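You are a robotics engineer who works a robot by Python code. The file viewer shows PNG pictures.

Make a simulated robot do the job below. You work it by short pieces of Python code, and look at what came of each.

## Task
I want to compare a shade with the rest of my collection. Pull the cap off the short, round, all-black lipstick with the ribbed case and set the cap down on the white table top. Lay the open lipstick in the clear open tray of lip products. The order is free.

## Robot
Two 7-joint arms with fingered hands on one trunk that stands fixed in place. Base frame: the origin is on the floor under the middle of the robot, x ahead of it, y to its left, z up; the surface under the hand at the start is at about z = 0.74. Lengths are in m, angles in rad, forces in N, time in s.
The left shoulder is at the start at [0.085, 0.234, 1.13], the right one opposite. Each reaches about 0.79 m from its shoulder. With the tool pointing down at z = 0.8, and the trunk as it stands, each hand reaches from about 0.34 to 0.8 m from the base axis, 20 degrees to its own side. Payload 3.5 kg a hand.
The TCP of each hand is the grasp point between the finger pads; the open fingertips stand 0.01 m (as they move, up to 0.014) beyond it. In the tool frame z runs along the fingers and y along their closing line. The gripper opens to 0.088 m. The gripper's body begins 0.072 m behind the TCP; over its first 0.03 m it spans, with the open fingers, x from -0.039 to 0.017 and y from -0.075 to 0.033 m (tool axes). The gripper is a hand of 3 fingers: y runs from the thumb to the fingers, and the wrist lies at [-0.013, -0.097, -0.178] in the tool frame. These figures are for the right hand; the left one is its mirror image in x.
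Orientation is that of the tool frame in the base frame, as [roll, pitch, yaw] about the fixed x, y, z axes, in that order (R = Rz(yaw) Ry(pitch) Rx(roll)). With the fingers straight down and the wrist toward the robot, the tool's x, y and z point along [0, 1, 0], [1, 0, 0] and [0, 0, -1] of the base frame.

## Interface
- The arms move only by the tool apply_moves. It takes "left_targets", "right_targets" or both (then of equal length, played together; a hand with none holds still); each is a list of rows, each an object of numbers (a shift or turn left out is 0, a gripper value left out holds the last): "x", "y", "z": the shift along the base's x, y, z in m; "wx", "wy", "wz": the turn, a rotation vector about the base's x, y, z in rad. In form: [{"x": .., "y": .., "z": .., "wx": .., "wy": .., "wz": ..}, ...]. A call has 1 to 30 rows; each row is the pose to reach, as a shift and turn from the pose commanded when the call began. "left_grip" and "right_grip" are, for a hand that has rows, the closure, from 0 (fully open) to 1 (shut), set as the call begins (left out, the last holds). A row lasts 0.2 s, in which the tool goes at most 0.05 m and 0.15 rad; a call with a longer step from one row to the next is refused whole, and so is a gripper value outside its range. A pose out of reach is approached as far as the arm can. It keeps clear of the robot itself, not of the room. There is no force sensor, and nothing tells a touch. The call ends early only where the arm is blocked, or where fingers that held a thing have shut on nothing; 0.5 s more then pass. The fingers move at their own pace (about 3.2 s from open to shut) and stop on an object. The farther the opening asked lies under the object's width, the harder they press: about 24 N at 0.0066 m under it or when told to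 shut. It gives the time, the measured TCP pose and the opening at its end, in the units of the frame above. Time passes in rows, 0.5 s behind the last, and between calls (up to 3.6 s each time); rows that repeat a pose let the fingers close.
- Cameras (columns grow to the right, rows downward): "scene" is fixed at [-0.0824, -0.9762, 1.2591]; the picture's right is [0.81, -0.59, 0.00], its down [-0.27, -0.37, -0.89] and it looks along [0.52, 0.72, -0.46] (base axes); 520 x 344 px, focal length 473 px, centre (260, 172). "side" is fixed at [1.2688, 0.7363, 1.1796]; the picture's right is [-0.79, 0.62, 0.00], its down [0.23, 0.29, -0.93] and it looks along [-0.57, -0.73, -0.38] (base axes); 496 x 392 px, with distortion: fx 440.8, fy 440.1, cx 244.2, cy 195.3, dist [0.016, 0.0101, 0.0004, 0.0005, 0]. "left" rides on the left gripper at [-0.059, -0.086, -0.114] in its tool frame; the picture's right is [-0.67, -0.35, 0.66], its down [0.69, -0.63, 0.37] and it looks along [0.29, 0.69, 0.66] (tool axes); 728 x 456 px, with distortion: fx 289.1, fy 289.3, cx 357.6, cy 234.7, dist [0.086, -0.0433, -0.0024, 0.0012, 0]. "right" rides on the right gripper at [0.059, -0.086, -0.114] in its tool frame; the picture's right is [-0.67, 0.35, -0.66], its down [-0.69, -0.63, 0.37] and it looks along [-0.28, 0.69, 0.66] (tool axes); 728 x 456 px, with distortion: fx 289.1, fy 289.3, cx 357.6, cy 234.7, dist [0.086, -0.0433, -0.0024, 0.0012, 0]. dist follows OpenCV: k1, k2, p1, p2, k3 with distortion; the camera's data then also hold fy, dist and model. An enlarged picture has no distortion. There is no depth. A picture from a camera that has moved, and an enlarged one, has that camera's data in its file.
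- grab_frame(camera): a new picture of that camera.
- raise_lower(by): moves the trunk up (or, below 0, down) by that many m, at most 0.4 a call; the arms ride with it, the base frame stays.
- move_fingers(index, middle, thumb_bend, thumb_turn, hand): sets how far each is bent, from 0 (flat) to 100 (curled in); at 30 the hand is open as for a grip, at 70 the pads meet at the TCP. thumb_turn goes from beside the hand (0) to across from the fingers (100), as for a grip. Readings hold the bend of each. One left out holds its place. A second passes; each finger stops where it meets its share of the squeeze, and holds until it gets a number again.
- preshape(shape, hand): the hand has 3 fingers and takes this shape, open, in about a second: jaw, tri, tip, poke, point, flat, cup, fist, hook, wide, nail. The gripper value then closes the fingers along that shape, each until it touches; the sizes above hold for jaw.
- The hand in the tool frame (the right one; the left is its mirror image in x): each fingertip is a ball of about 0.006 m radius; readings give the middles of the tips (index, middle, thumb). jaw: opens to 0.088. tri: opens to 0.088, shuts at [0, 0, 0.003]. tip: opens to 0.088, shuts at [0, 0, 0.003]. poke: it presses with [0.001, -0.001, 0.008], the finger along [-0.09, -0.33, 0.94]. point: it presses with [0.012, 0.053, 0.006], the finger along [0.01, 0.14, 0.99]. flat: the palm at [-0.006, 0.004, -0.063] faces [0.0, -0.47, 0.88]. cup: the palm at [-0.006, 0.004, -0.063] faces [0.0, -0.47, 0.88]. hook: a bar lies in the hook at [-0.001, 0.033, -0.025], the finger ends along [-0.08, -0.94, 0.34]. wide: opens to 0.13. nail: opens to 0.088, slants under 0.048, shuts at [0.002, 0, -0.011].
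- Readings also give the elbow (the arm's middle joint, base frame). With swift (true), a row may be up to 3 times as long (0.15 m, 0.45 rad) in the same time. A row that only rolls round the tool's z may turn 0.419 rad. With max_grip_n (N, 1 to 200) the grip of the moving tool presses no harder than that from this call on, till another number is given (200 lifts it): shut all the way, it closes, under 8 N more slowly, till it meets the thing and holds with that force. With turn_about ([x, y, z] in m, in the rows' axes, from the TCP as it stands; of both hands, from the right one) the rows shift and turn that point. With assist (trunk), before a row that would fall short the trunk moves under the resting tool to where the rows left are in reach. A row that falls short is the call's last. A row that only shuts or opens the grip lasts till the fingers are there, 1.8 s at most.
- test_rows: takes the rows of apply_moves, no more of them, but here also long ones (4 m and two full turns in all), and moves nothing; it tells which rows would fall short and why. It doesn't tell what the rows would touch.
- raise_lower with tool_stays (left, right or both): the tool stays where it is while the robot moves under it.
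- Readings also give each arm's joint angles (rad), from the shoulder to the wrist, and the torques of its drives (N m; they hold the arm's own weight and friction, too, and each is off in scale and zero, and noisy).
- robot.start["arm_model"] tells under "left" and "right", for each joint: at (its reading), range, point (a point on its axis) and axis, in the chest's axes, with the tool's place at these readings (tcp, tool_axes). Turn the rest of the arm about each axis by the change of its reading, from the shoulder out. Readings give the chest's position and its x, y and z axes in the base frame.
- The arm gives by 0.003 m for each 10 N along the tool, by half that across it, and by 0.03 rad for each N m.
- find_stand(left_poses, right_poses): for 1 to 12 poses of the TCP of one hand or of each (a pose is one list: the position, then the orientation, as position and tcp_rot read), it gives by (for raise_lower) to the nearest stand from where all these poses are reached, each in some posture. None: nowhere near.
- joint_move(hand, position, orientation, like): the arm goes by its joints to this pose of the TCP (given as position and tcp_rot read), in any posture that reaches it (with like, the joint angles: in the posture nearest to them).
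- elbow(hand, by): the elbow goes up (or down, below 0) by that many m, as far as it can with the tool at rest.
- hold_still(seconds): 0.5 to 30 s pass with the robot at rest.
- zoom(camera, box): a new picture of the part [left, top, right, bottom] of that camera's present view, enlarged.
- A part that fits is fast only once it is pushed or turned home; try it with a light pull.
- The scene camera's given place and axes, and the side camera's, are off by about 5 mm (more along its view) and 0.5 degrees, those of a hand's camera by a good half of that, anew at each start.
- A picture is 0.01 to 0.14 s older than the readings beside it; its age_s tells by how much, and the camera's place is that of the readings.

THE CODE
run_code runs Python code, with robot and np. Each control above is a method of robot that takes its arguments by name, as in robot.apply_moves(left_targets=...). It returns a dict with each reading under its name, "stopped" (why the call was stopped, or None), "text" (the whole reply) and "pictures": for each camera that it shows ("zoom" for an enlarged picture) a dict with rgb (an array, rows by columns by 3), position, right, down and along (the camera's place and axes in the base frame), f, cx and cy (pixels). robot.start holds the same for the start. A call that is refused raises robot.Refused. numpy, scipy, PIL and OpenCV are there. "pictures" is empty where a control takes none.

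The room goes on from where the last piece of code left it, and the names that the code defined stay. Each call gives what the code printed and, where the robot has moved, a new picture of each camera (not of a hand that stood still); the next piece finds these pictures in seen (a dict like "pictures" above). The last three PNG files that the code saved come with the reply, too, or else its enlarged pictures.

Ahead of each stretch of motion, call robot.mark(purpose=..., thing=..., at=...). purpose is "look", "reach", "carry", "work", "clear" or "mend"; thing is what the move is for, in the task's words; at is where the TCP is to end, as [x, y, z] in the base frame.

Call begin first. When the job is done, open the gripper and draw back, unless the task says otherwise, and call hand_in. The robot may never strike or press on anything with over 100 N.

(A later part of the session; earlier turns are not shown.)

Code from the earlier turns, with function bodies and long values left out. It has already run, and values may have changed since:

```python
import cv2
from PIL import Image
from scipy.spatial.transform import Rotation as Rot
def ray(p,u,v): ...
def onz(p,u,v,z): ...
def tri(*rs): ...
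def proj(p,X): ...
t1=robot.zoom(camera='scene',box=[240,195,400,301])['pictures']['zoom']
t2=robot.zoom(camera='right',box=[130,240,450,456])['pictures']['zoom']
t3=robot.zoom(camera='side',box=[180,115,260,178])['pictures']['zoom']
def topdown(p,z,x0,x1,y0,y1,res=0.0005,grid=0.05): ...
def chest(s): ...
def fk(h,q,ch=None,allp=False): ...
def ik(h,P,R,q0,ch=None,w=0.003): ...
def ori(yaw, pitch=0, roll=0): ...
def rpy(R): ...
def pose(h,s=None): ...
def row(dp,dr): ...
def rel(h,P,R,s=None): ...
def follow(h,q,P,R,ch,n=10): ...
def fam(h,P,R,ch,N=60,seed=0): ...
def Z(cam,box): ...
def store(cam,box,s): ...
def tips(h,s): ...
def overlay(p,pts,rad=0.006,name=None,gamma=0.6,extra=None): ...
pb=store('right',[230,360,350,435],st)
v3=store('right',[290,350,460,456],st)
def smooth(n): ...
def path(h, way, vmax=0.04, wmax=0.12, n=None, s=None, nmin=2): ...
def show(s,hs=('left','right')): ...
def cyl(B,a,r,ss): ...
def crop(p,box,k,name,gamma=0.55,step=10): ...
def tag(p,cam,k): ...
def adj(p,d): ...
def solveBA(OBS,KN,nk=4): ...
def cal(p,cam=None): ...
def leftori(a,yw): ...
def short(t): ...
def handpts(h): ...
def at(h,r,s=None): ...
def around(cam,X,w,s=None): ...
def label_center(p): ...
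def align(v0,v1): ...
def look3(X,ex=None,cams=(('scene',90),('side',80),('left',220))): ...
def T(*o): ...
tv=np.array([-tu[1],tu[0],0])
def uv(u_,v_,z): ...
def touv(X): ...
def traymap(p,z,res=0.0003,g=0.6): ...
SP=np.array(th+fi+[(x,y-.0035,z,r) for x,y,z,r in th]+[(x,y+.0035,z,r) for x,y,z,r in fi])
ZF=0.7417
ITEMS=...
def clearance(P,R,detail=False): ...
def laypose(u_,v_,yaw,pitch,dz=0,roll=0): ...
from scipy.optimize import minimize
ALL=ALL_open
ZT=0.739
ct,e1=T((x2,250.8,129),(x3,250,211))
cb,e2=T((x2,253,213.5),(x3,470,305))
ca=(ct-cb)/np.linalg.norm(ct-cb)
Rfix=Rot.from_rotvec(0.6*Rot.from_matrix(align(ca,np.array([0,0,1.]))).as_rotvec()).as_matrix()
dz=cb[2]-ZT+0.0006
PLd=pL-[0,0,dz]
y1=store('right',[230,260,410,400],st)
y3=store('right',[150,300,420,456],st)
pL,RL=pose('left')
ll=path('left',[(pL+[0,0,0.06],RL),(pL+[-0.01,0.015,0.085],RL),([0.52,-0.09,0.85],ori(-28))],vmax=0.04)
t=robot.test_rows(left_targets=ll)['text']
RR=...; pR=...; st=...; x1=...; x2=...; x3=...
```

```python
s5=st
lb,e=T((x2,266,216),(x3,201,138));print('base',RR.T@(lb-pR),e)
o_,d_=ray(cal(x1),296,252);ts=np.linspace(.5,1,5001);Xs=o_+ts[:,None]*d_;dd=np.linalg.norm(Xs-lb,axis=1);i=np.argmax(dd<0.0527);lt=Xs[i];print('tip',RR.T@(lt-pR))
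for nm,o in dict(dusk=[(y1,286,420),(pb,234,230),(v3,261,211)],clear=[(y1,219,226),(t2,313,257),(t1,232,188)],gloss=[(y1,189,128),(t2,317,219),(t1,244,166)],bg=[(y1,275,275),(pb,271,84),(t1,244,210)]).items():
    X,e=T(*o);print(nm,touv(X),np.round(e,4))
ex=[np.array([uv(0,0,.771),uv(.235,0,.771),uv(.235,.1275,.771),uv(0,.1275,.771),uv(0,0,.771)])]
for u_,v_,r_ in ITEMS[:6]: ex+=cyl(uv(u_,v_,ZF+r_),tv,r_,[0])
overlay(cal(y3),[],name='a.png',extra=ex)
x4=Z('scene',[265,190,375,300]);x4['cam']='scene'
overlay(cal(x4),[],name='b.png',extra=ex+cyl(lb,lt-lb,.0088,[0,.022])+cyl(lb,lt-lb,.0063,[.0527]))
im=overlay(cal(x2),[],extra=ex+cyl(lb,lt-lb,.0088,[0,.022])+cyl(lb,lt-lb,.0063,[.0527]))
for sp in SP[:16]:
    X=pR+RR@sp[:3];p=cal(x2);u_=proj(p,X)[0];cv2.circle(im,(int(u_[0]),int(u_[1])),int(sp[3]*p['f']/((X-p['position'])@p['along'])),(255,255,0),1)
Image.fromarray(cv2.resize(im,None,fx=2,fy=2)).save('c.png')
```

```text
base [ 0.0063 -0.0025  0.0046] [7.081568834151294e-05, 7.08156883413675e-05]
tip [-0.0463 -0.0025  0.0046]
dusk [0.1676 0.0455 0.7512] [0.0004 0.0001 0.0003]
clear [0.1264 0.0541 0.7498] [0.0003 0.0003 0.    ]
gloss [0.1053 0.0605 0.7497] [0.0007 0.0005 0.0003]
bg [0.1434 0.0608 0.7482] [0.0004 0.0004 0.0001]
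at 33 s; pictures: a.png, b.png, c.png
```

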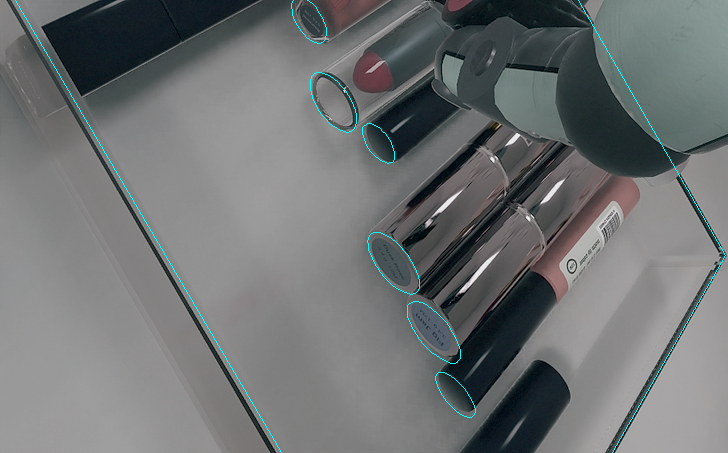

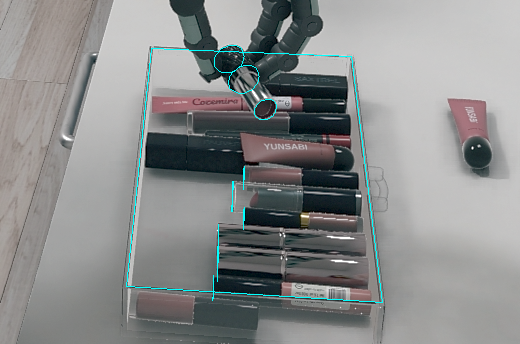

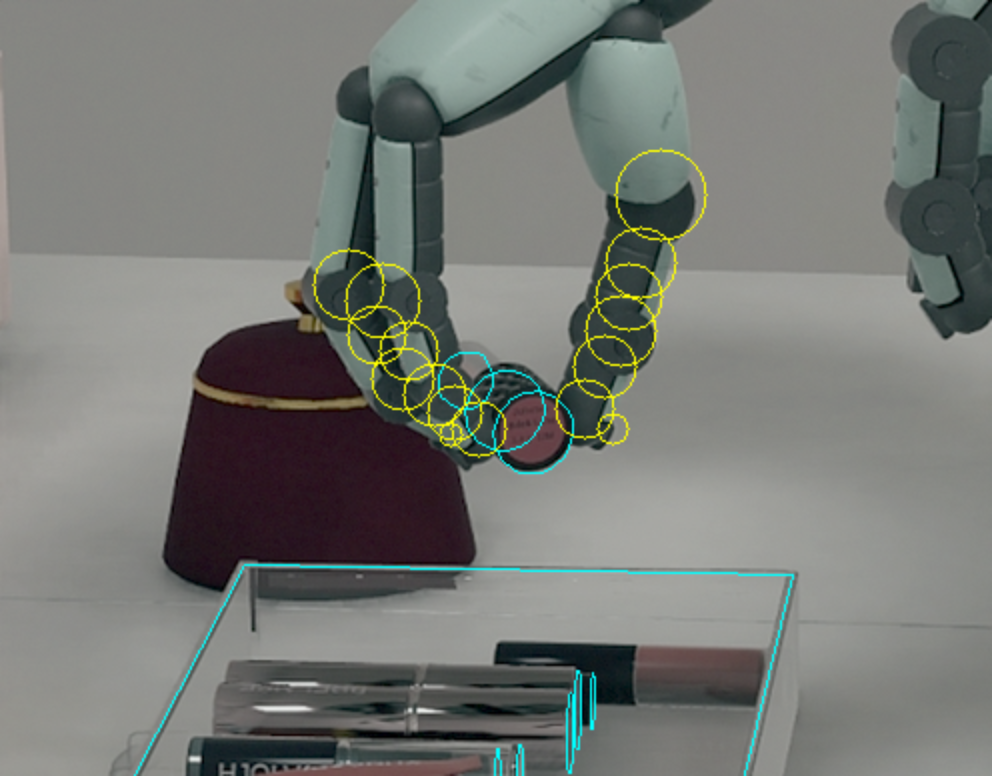

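```python
lb_t=np.array([.0075,-.003,.0037]);la_t=np.array([-1.,0.01,0.005]);ZF=0.742
LP=np.vstack(cyl(lb_t,la_t,.0088,[0,.011,.022])+cyl(lb_t,la_t,.0065,[.03,.038,.046,.053]))[::3]
SP2=SP.copy();SP2[:7,1]+=0.0015;SP2[16:23,1]+=0.0015
ALL_open=np.vstack([SP2,np.c_[LP,np.zeros(len(LP))]]);ALL_closed=ALL_open.copy();ALL_closed[16:32]=ALL_closed[:16]
def both(P,R):
    global ALL
    ALL=ALL_closed;a_=clearance(P,R);ALL=ALL_open;return a_,clearance(P,R)
res=[]
for yaw in (-42,-48,-55,-62,-70):
    def f(x):
        a_,b_=both(*laypose(x[0],x[1],yaw,np.clip(x[2]*1000,-4,4),0.0005));return -min(a_,b_+.002)
    s_=min((minimize(f,[u0,.03,0],method='Nelder-Mead',options=dict(initial_simplex=np.array([u0,.03,0])+np.r_[np.zeros((1,3)),np.eye(3)*.003],xatol=1e-4,fatol=1e-5)) for u0 in (.125,.135,.143)),key=lambda s:s.fun)
    x=s_.x;PP=laypose(x[0],x[1],yaw,np.clip(x[2]*1000,-4,4),0.0005);res.append((s_.fun+1e-5*abs(yaw),PP))
    print(yaw,np.round(np.array(both(*PP))*1000,1),(x*1000).round(1),PP[0])
PF,RF=min(res,key=lambda r:r[0])[1]
rr=path('right',[(PF+[0,0,0.07],RF),(PF+[0,0,0.022],RF)],wmax=0.135)
t=robot.test_rows(right_targets=rr+[rel('right',PF,RF)])['text'];print(len(rr),short(t),PF,rpy(RF))
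if t.startswith('every row'):
    robot.mark(purpose='carry',thing='open lipstick into the clear tray of lip products',at=PF.tolist())
    st=robot.apply_moves(right_targets=rr)
    show(st,['right'])
    pR,RR=pose('right')
    x1,x2,x3=look3(pR+RR@np.array([-0.01,0,0]),cams=(('scene',85),('side',60),('right',260)))
```

```text
-42 [-0.2 -2.2] [148.4  30.2   3.1] [ 0.3563 -0.4748  0.7552]
-48 [ 0.2 -1.8] [146.7  30.5   3.8] [ 0.3577 -0.4743  0.7552]
-55 [ 0.3 -1.5] [144.   29.8   7.1] [ 0.359  -0.4723  0.7552]
-62 [ 0.5 -1.5] [141.2  28.1   4.5] [ 0.3595 -0.4696  0.7552]
-70 [ 0.9 -0.5] [138.1  27.2  14.4] [ 0.3607 -0.4673  0.7552]
13 ['every row is in reach'] [ 0.3607 -0.4673  0.7552] [3.07177948351002, 0.0, 0.3490658503988662]
t 36.1 stopped None chest [0.0478, -0.0011, 1.0656]
  right position [0.3601, -0.4673, 0.7757]
  right tcp_rot [3.072, 0.003, 0.356]
  right grip_width 0.0118
  right bend [66.0, 66.0, 61.0, 100.0]
  right fingertips [[0.004, 0.0098, 0.0038], [-0.0099, 0.0118, 0.0035], [-0.0001, -0.015, 0.0019]]
  right joint angles [-0.096, 1.499, -0.065, 2.349, 1.271, -2.033, 2.726]
  right joint torques [2.89, 8.0, 3.8, 1.16, -0.31, -0.08, 0.04]
  right elbow [0.0934, -0.5406, 1.0286]
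at 36 s; pictures: scene, right, side, a.png, b.png, c.png
```

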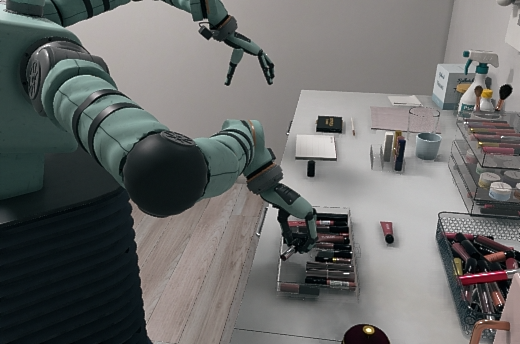

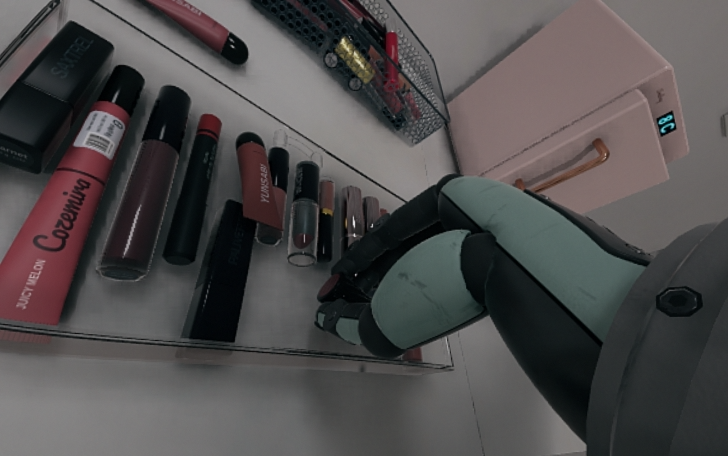

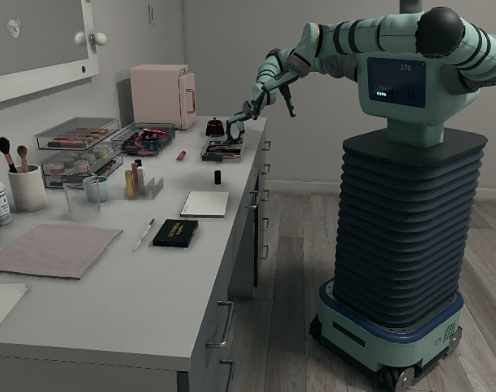

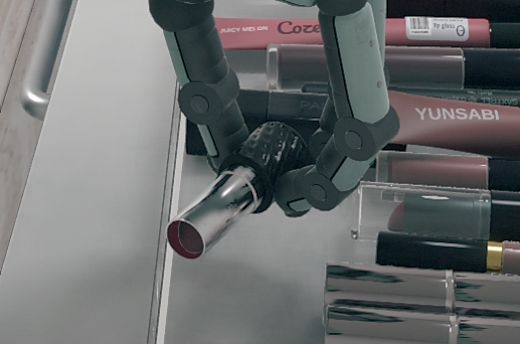

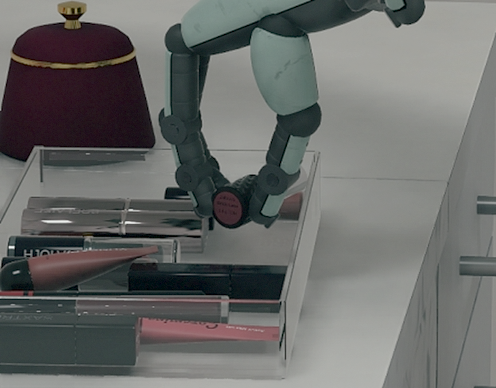

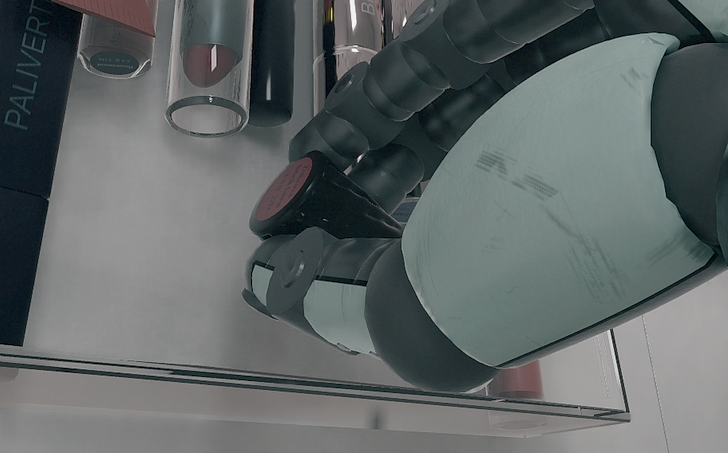

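```python
lb,e=T((x2,228,208),(x3,284,189));print('base',RR.T@(lb-pR),touv(lb),e)
o_,d_=ray(cal(x1),185,239);ts=np.linspace(.5,1,5001);Xs=o_+ts[:,None]*d_;dd=np.linalg.norm(Xs-lb,axis=1);i=np.argmax(dd<0.0527);lt=Xs[i];print('tip',RR.T@(lt-pR),touv(lt))
ALL=ALL_closed;print(clearance(PF,RF,True));ALL=ALL_open;print(clearance(PF,RF,True))
print(touv(PF+SP2[:16,:3]@RF.T))
for p,nm,k in ((x1,'a',2),(x2,'b',2),(x3,'c',1.5)):
    p=cal(p);im=overlay(p,[],extra=ex+cyl(lb,lt-lb,.0088,[0,.022])+cyl(lb,lt-lb,.0063,[.0527]));im=cv2.resize(im,None,fx=k,fy=k)
    for sp in SP2[[0,3,6,7,9,11,12,13,15]]:
        X=pR+RR@sp[:3];u_=proj(p,X)[0]*k;cv2.circle(im,(int(u_[0]),int(u_[1])),int(k*sp[3]*p['f']/((X-p['position'])@p['along'])),(255,255,0),1)
    Image.fromarray(im).save(nm+'.png')
```

```text
base [ 0.0074 -0.0033  0.0023] [0.1287 0.0314 0.7732] [0.00039032448871350825, 0.00039032448871382836]
tip [-0.0453 -0.0042  0.0028] [0.1749 0.006  0.7728]
({'wall': (np.float64(0.9), 118), 'pal': (np.float64(21.0), 3), 'yun': (np.float64(26.2), 13), 0: (np.float64(22.9), 13), 1: (np.float64(0.9), 13), 2: (np.float64(5.2), 13), 3: (np.float64(0.9), 9), 4: (np.float64(18.6), 9), 5: (np.float64(36.6), 124), 6: (np.float64(37.1), 124)}, 'finger floor', np.float64(0.0018))
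({'wall': (np.float64(-0.5), 20), 'pal': (np.float64(19.3), 19), 'yun': (np.float64(26.2), 13), 0: (np.float64(22.9), 13), 1: (np.float64(0.9), 13), 2: (np.float64(3.0), 29), 3: (np.float64(-0.3), 25), 4: (np.float64(17.1), 25), 5: (np.float64(36.1), 25), 6: (np.float64(37.1), 124)}, 'finger floor', np.float64(0.0016))
[[0.1295 0.0185 0.7522]
 [0.1259 0.014  0.7473]
 [0.126  0.0152 0.7609]
 [0.1228 0.0125 0.7687]
 [0.1217 0.01   0.7755]
 [0.1206 0.0072 0.7823]
 [0.1182 0.0018 0.7959]
 [0.1493 0.0363 0.753 ]
 [0.1499 0.0374 0.7486]
 [0.1551 0.045  0.7617]
 [0.1574 0.0492 0.7721]
 [0.1598 0.0538 0.7835]
 [0.1362 0.0416 0.7524]
 [0.1385 0.0511 0.7616]
 [0.1406 0.0559 0.772 ]
 [0.1426 0.0597 0.7833]]
at 36 s; pictures: a.png, b.png, c.png
```

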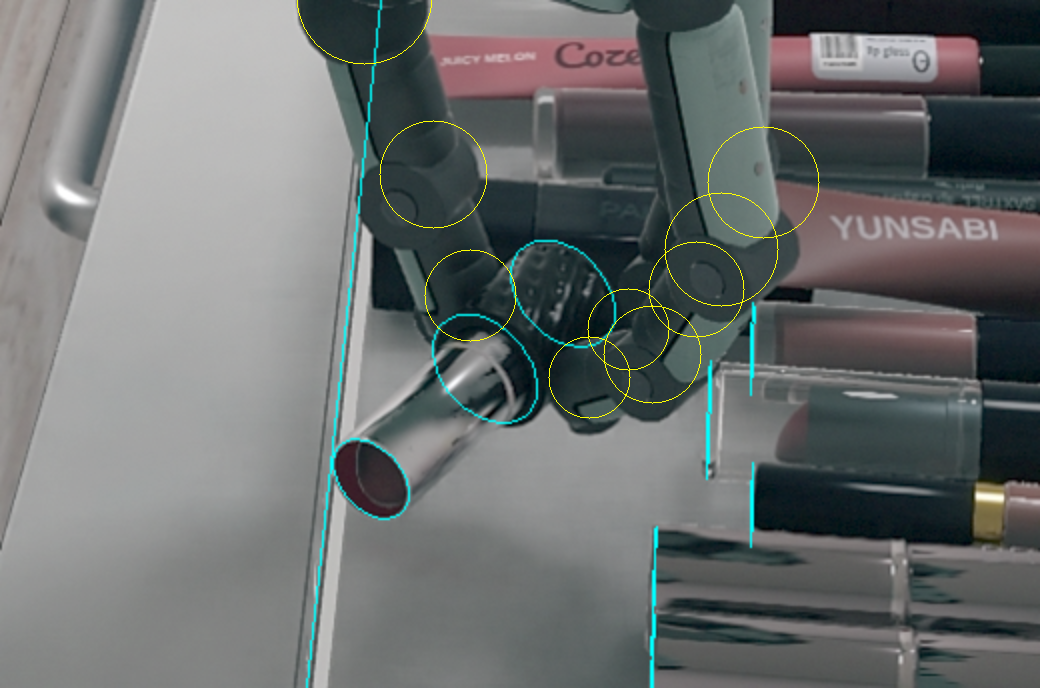

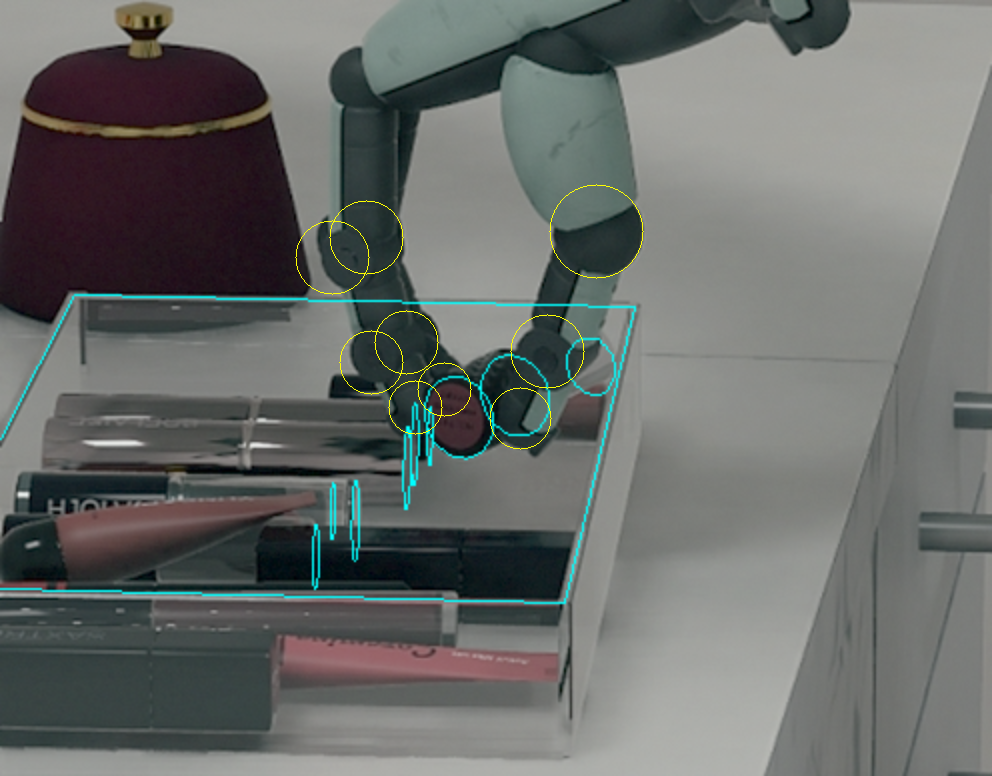

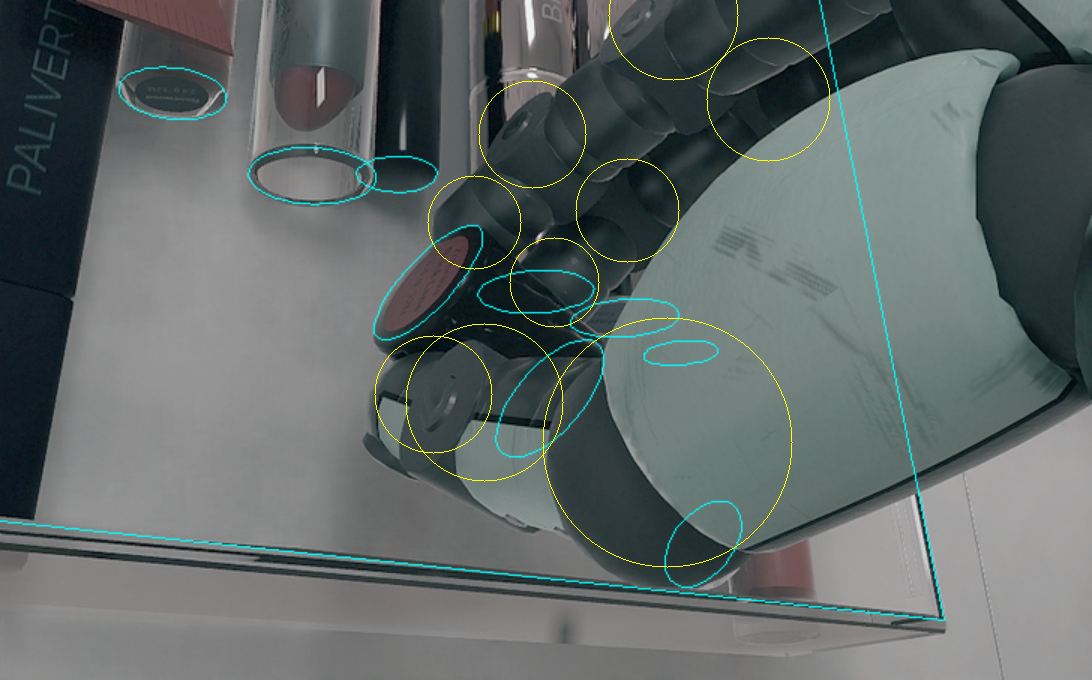

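```python
lb_t=np.array([.0074,-.0033,.003]);la_t=np.array([-1.,-0.015,0.008])
LP=np.vstack(cyl(lb_t,la_t,.0088,[0,.011,.022])+cyl(lb_t,la_t,.0065,[.03,.038,.046,.053]))[::2]
SP3=SP2.copy();SP3[16:23,1]=SP3[:7,1]-0.0025;SP3[23:32,1]=SP3[7:16,1]+0.003
ALL_open=np.vstack([SP3,np.c_[LP,np.zeros(len(LP))]]);ALL_closed=ALL_open.copy();ALL_closed[16:32]=ALL_closed[:16]
for dz in (0.001,0.002):
 for pit in (4,8):
  for yaw in (-60,-64,-67):
    def f(x):
        a_,b_=both(*laypose(x[0],x[1],yaw,pit,dz));return -min(a_,b_+.0015)
    s_=minimize(f,[.139,.028],method='Nelder-Mead',options=dict(initial_simplex=np.array([.139,.028])+np.r_[np.zeros((1,2)),np.eye(2)*.002],xatol=1e-4,fatol=1e-5))
    x=s_.x;PP=laypose(x[0],x[1],yaw,pit,dz)
    print(dz,pit,yaw,np.round(np.array(both(*PP))*1000,1),(x*1000).round(1),PP[0],'tube v',touv(PP[0]+LP@PP[1].T)[:,1].min().round(4))
```

```text
0.001 4 -60 [ 0.3 -1.1] [141.8  27.6] [ 0.3591 -0.4701  0.7551] tube v 0.0077
0.001 4 -64 [ 0.5 -1. ] [140.2  26.8] [ 0.3595 -0.4686  0.7551] tube v 0.0043
0.001 4 -67 [ 0.7 -0.8] [138.9  26.2] [ 0.3598 -0.4675  0.7551] tube v 0.0019
0.001 8 -60 [1.3 0.1] [142.3  31.7] [ 0.3618 -0.4729  0.7553] tube v 0.0119
0.001 8 -64 [1.4 0.4] [140.7  30.8] [ 0.362  -0.4715  0.7553] tube v 0.0084
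0.001 8 -67 [1.5 0.5] [139.6  29.8] [ 0.362  -0.4703  0.7553] tube v 0.0055
0.002 4 -60 [ 1.  -0.5] [141.8  27.7] [ 0.3591 -0.4701  0.7561] tube v 0.0078
0.002 4 -64 [ 1.2 -0.3] [140.2  26.9] [ 0.3595 -0.4687  0.7561] tube v 0.0044
0.002 4 -67 [1.3 0.1] [139.   26.6] [ 0.3601 -0.4679  0.7561] tube v 0.0023
0.002 8 -60 [2.  0.5] [142.3  31.4] [ 0.3615 -0.4728  0.7563] tube v 0.0115
0.002 8 -64 [2.2 0.7] [140.8  30.6] [ 0.3619 -0.4714  0.7563] tube v 0.0082
0.002 8 -67 [2.2 1. ] [139.6  30.1] [ 0.3622 -0.4704  0.7563] tube v 0.0058
at 36 s; pictures: none, as the robot has not moved
```

```python
PF,RF=laypose(0.1398,0.030,-66.5,8,0.001)
robot.mark(purpose='carry',thing='open lipstick into the clear tray of lip products',at=PF.tolist())
rr=path('right',[(PF+[0,0,0.016],RF),(PF+[0,0,0.008],RF),(PF,RF)],n=6)
st=robot.apply_moves(right_targets=rr)
show(st,['right']);pR,RR=pose('right');print(PF,rpy(RF),both(pR,RR))
x1,x2,x3=look3(pR+RR@np.array([-0.01,0,0]),cams=(('scene',85),('side',60),('right',260)))
```

```text
t 37.6 stopped None chest [0.0478, -0.0011, 1.0656]
  right position [0.363, -0.47, 0.7556]
  right tcp_rot [2.999, 0.0, 0.403]
  right grip_width 0.0118
  right bend [66.0, 66.0, 61.0, 100.0]
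  right fingertips [[0.004, 0.0098, 0.0038], [-0.0099, 0.0118, 0.0035], [-0.0001, -0.015, 0.0019]]
  right joint angles [-0.066, 1.431, -0.175, 2.334, 1.086, -2.03, 2.702]
  right joint torques [2.75, 8.22, 3.7, 1.65, -0.29, -0.12, 0.1]
  right elbow [0.0889, -0.5376, 1.0034]
[ 0.362  -0.4705  0.7553] [3.0019663134302466, 0.0, 0.41015237421866746] (np.float64(0.001117228571619006), np.float64(0.00015754991215559313))
at 38 s; pictures: scene, right, side, a.png, b.png, c.png
```

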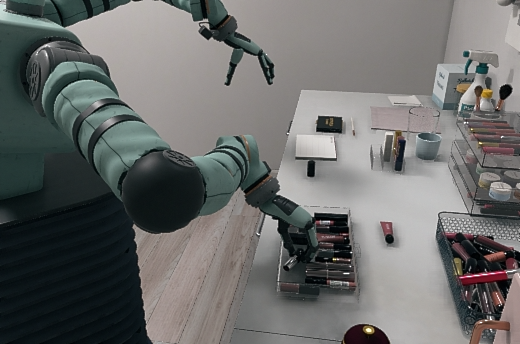

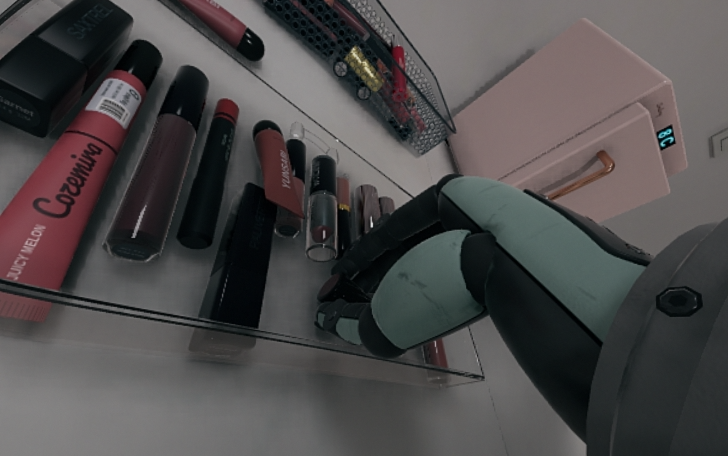

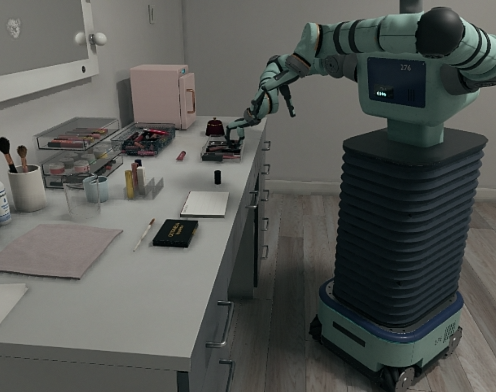

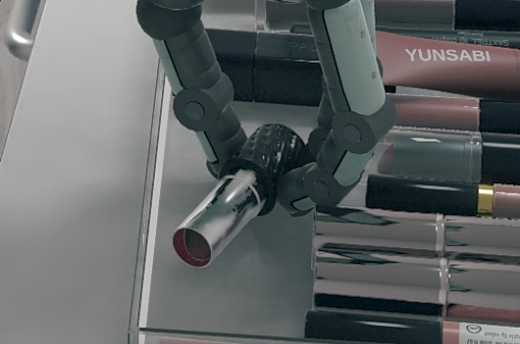

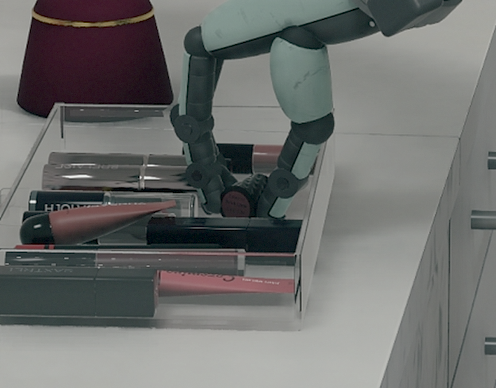

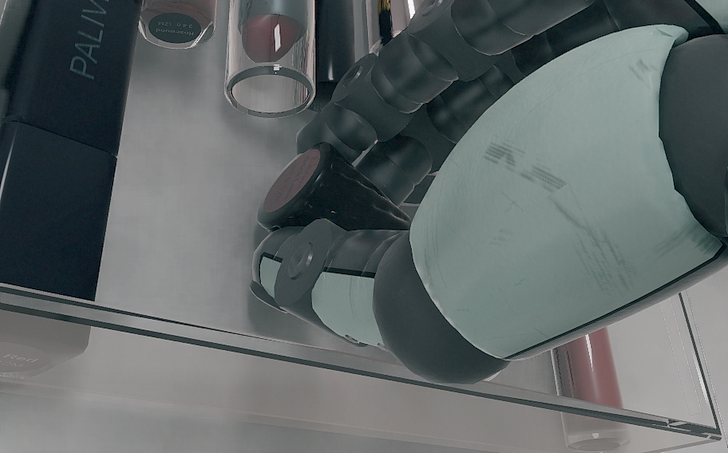

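```python
robot.mark(purpose='clear',thing='open lipstick in the clear tray',at=[0.37,-0.44,0.90])
st=robot.move_fingers(index=63,middle=63,thumb_bend=59,hand='right')
show(st,['right']);pR,RR=pose('right')
x1,x2,x3=look3(pR+RR@np.array([-0.01,0,0]),cams=(('scene',85),('side',60),('right',260)))
```

```text
t 38.9 stopped None chest [0.0477, -0.001, 1.0656]
  right position [0.3625, -0.4698, 0.7559]
  right tcp_rot [2.999, 0.0, 0.403]
  right grip_width 0.0141
  right bend [61.0, 63.0, 60.0, 100.0]
  right fingertips [[0.0039, 0.0141, 0.0044], [-0.0096, 0.0143, 0.0029], [-0.0003, -0.0144, 0.0011]]
  right joint angles [-0.068, 1.433, -0.173, 2.337, 1.086, -2.03, 2.704]
  right joint torques [3.03, 7.59, 3.6, 1.36, -0.29, -0.13, 0.06]
  right elbow [0.086, -0.5374, 1.004]
at 40 s; pictures: scene, side, a.png, b.png, c.png
```

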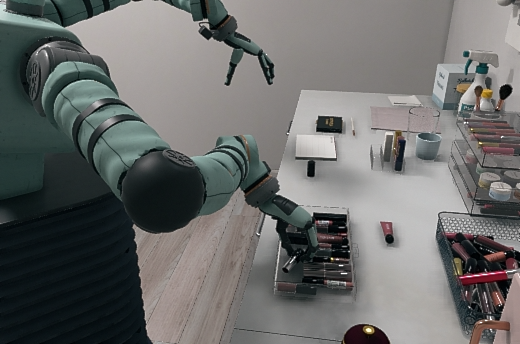

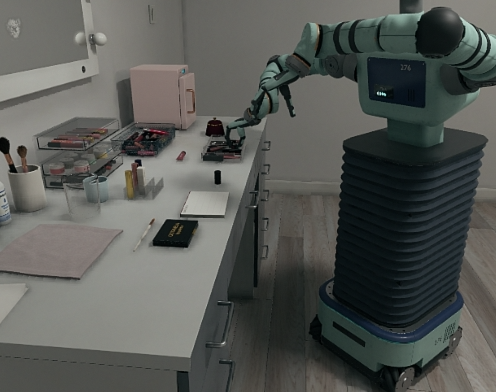

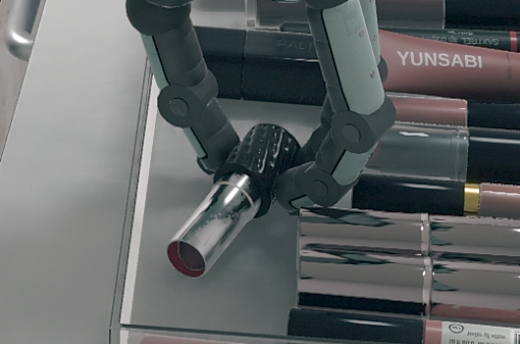

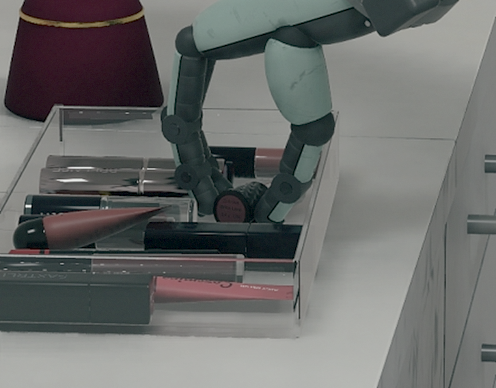

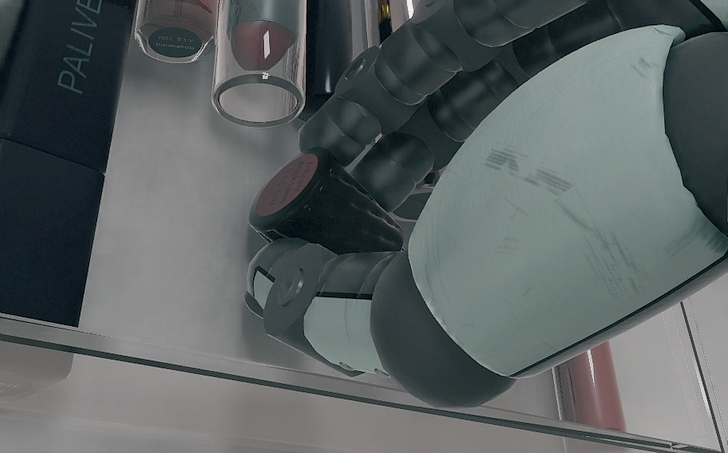

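```python
st=robot.apply_moves(right_targets=[row(tv*a_+np.array([0,0,b_]),[0,0,0]) for a_,b_ in ((0.0005,0.002),(0.001,0.0055),(0.0012,0.009))])
show(st,['right']);pR,RR=pose('right')
x1,x2,x3=look3(PF+RR@np.array([-0.01,0,0]),cams=(('scene',85),('side',60),('right',260)))
```

```text
t 40.7 stopped None chest [0.0477, -0.001, 1.0656]
  right position [0.3623, -0.4694, 0.7652]
  right tcp_rot [2.999, 0.0, 0.403]
  right grip_width 0.0158
  right bend [62.0, 62.0, 62.0, 100.0]
  right fingertips [[0.0039, 0.0141, 0.0044], [-0.0096, 0.0143, 0.0029], [0.0005, -0.0164, 0.0033]]
  right joint angles [-0.087, 1.459, -0.136, 2.349, 1.117, -2.028, 2.705]
  right joint torques [2.98, 8.07, 3.56, 1.19, -0.34, -0.15, 0.04]
  right elbow [0.0893, -0.5415, 1.0096]
at 41 s; pictures: scene, right, side, a.png, b.png, c.png
```

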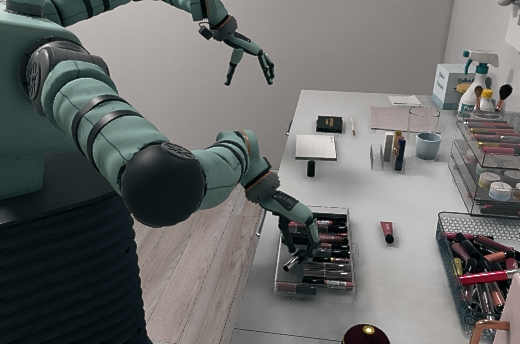

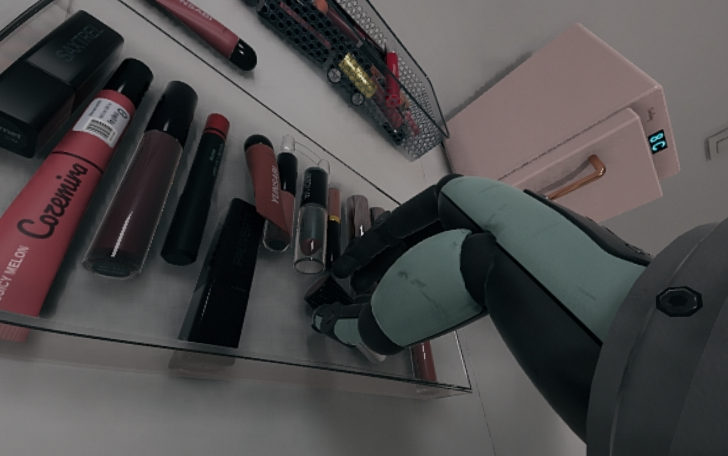

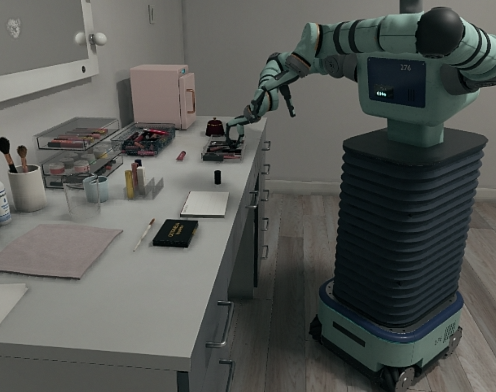

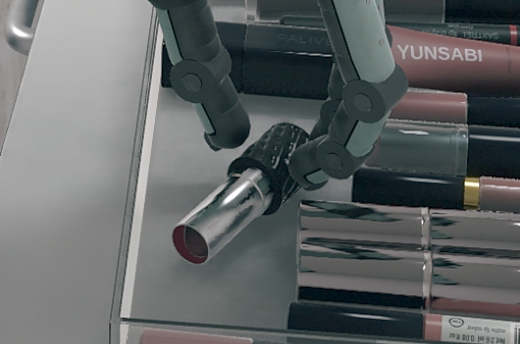

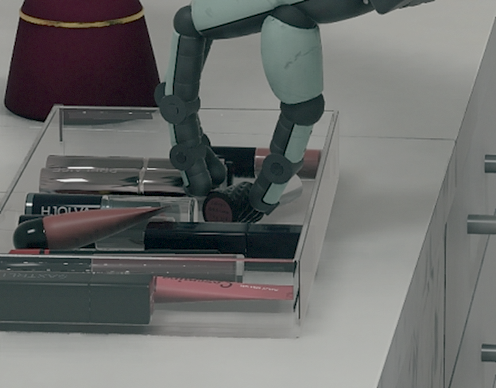

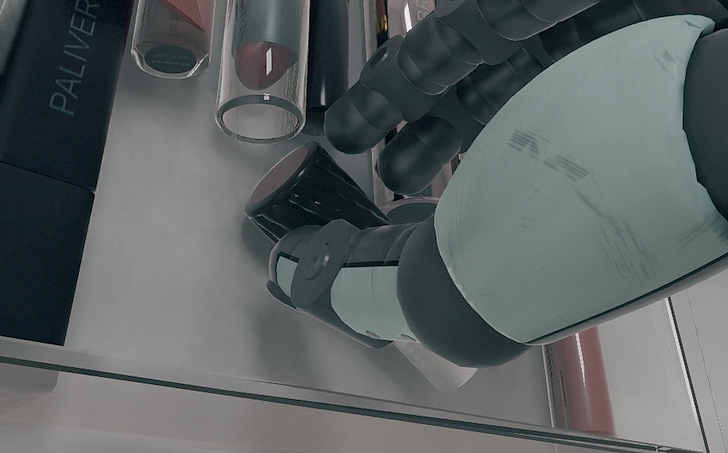

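```python
robot.mark(purpose='clear',thing='open lipstick in the clear tray',at=[0.37,-0.38,0.92])
st=robot.apply_moves(right_targets=[row(tv*a_+np.array([0,0,b_]),[0,0,0]) for a_,b_ in ((0.0005,0.008),(0.001,0.024),(0.0015,0.04))])
pR,RR=pose('right')
rr=path('right',[(pR+[0,0.005,0.07],ori(-55,5)),([0.37,-0.38,0.92],ori(-30))],vmax=0.03,wmax=0.09)
t=robot.test_rows(right_targets=rr)['text'];print(len(rr),short(t))
if t.startswith('every row'):
    st=robot.apply_moves(right_targets=rr,right_grip=0.0)
show(st)
f1=robot.zoom(camera='scene',box=[240,195,400,301])['pictures']['zoom']
f3=robot.zoom(camera='side',box=[180,115,260,178])['pictures']['zoom']
g=lambda p:(255*(p['rgb']/255.)**0.7).astype('u1')
Image.fromarray(np.hstack([g(t1),g(f1)])).save('a.png');Image.fromarray(np.hstack([g(t3),g(f3)])).save('b.png')
f2=around('right',uv(0.13,0.05,0.75),280);overlay(f2,[],name='c.png');
```

```text
12 ['every row is in reach']
t 44.7 stopped None chest [0.0474, -0.001, 1.0656]
  left position [0.5197, -0.0887, 0.9504]
  left tcp_rot [-3.141, 0.001, 1.08]
  left grip_width 0.0825
  left bend [31.0, 30.0, 33.0, 97.0]
  left fingertips [[-0.0065, 0.0482, 0.0028], [0.0088, 0.0487, 0.0033], [-0.0002, -0.0505, 0.0004]]
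  left joint angles [2.007, 0.606, -1.395, 1.735, 1.609, -1.407, 1.599]
  left joint torques [13.85, 3.48, 7.05, -0.89, -0.31, -0.07, -0.04]
  left elbow [0.4005, 0.2525, 1.15]
  right position [0.3703, -0.3807, 0.9206]
  right tcp_rot [-3.138, -0.001, 1.049]
  right grip_width 0.0881
  right bend [30.0, 30.0, 33.0, 97.0]
  right fingertips [[0.0053, 0.0502, 0.0014], [-0.0087, 0.0504, 0.0042], [-0.0002, -0.0497, 0.0009]]
  right joint angles [-1.159, 1.686, 1.405, 2.517, 1.543, -1.529, 1.951]
  right joint torques [2.59, 0.02, 3.33, -1.22, -0.19, 0.0, 0.07]
  right elbow [0.0645, -0.531, 1.1505]
at 45 s; pictures: scene, right, side, a.png, b.png, c.png
```

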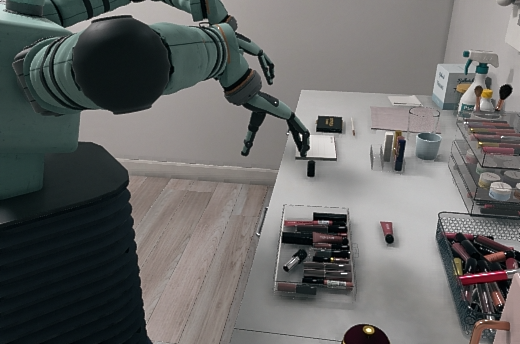

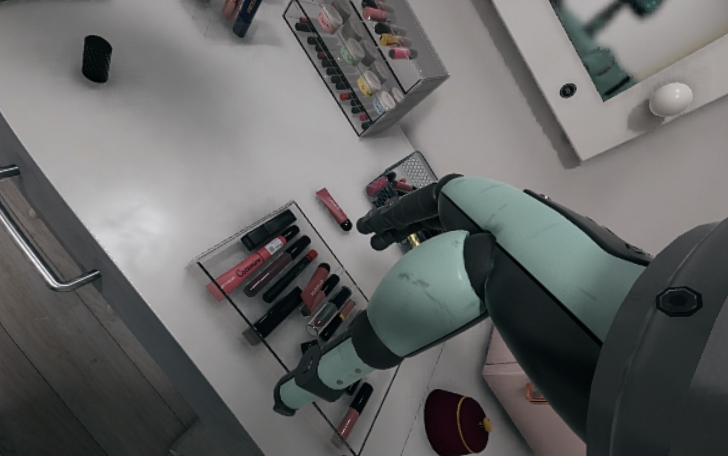

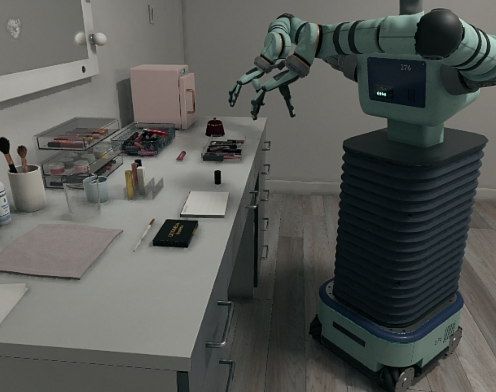

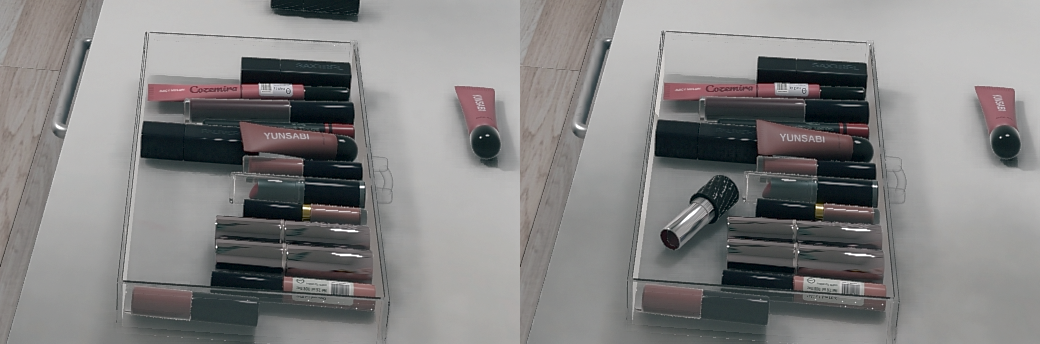

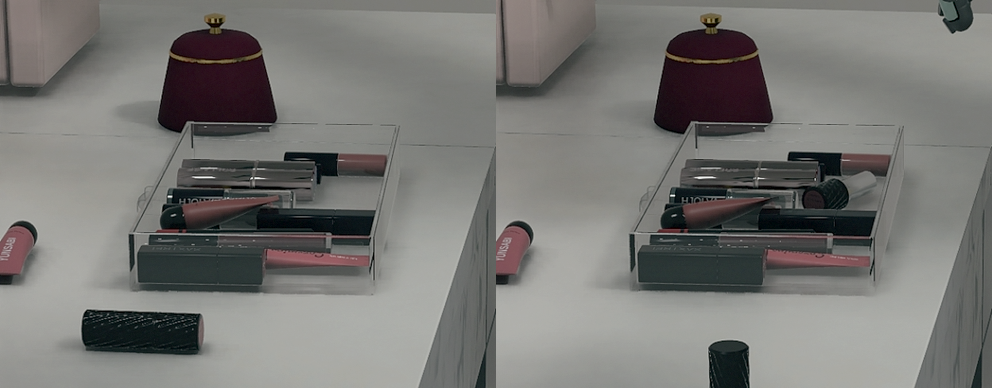

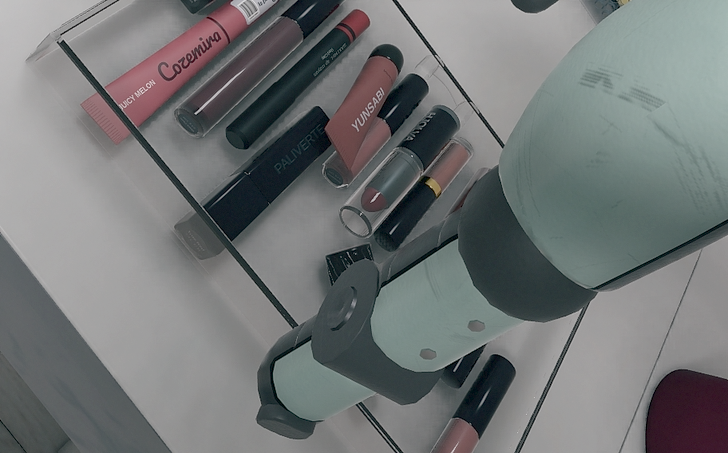

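Request:
hand_in()

```text
Handed in.
```

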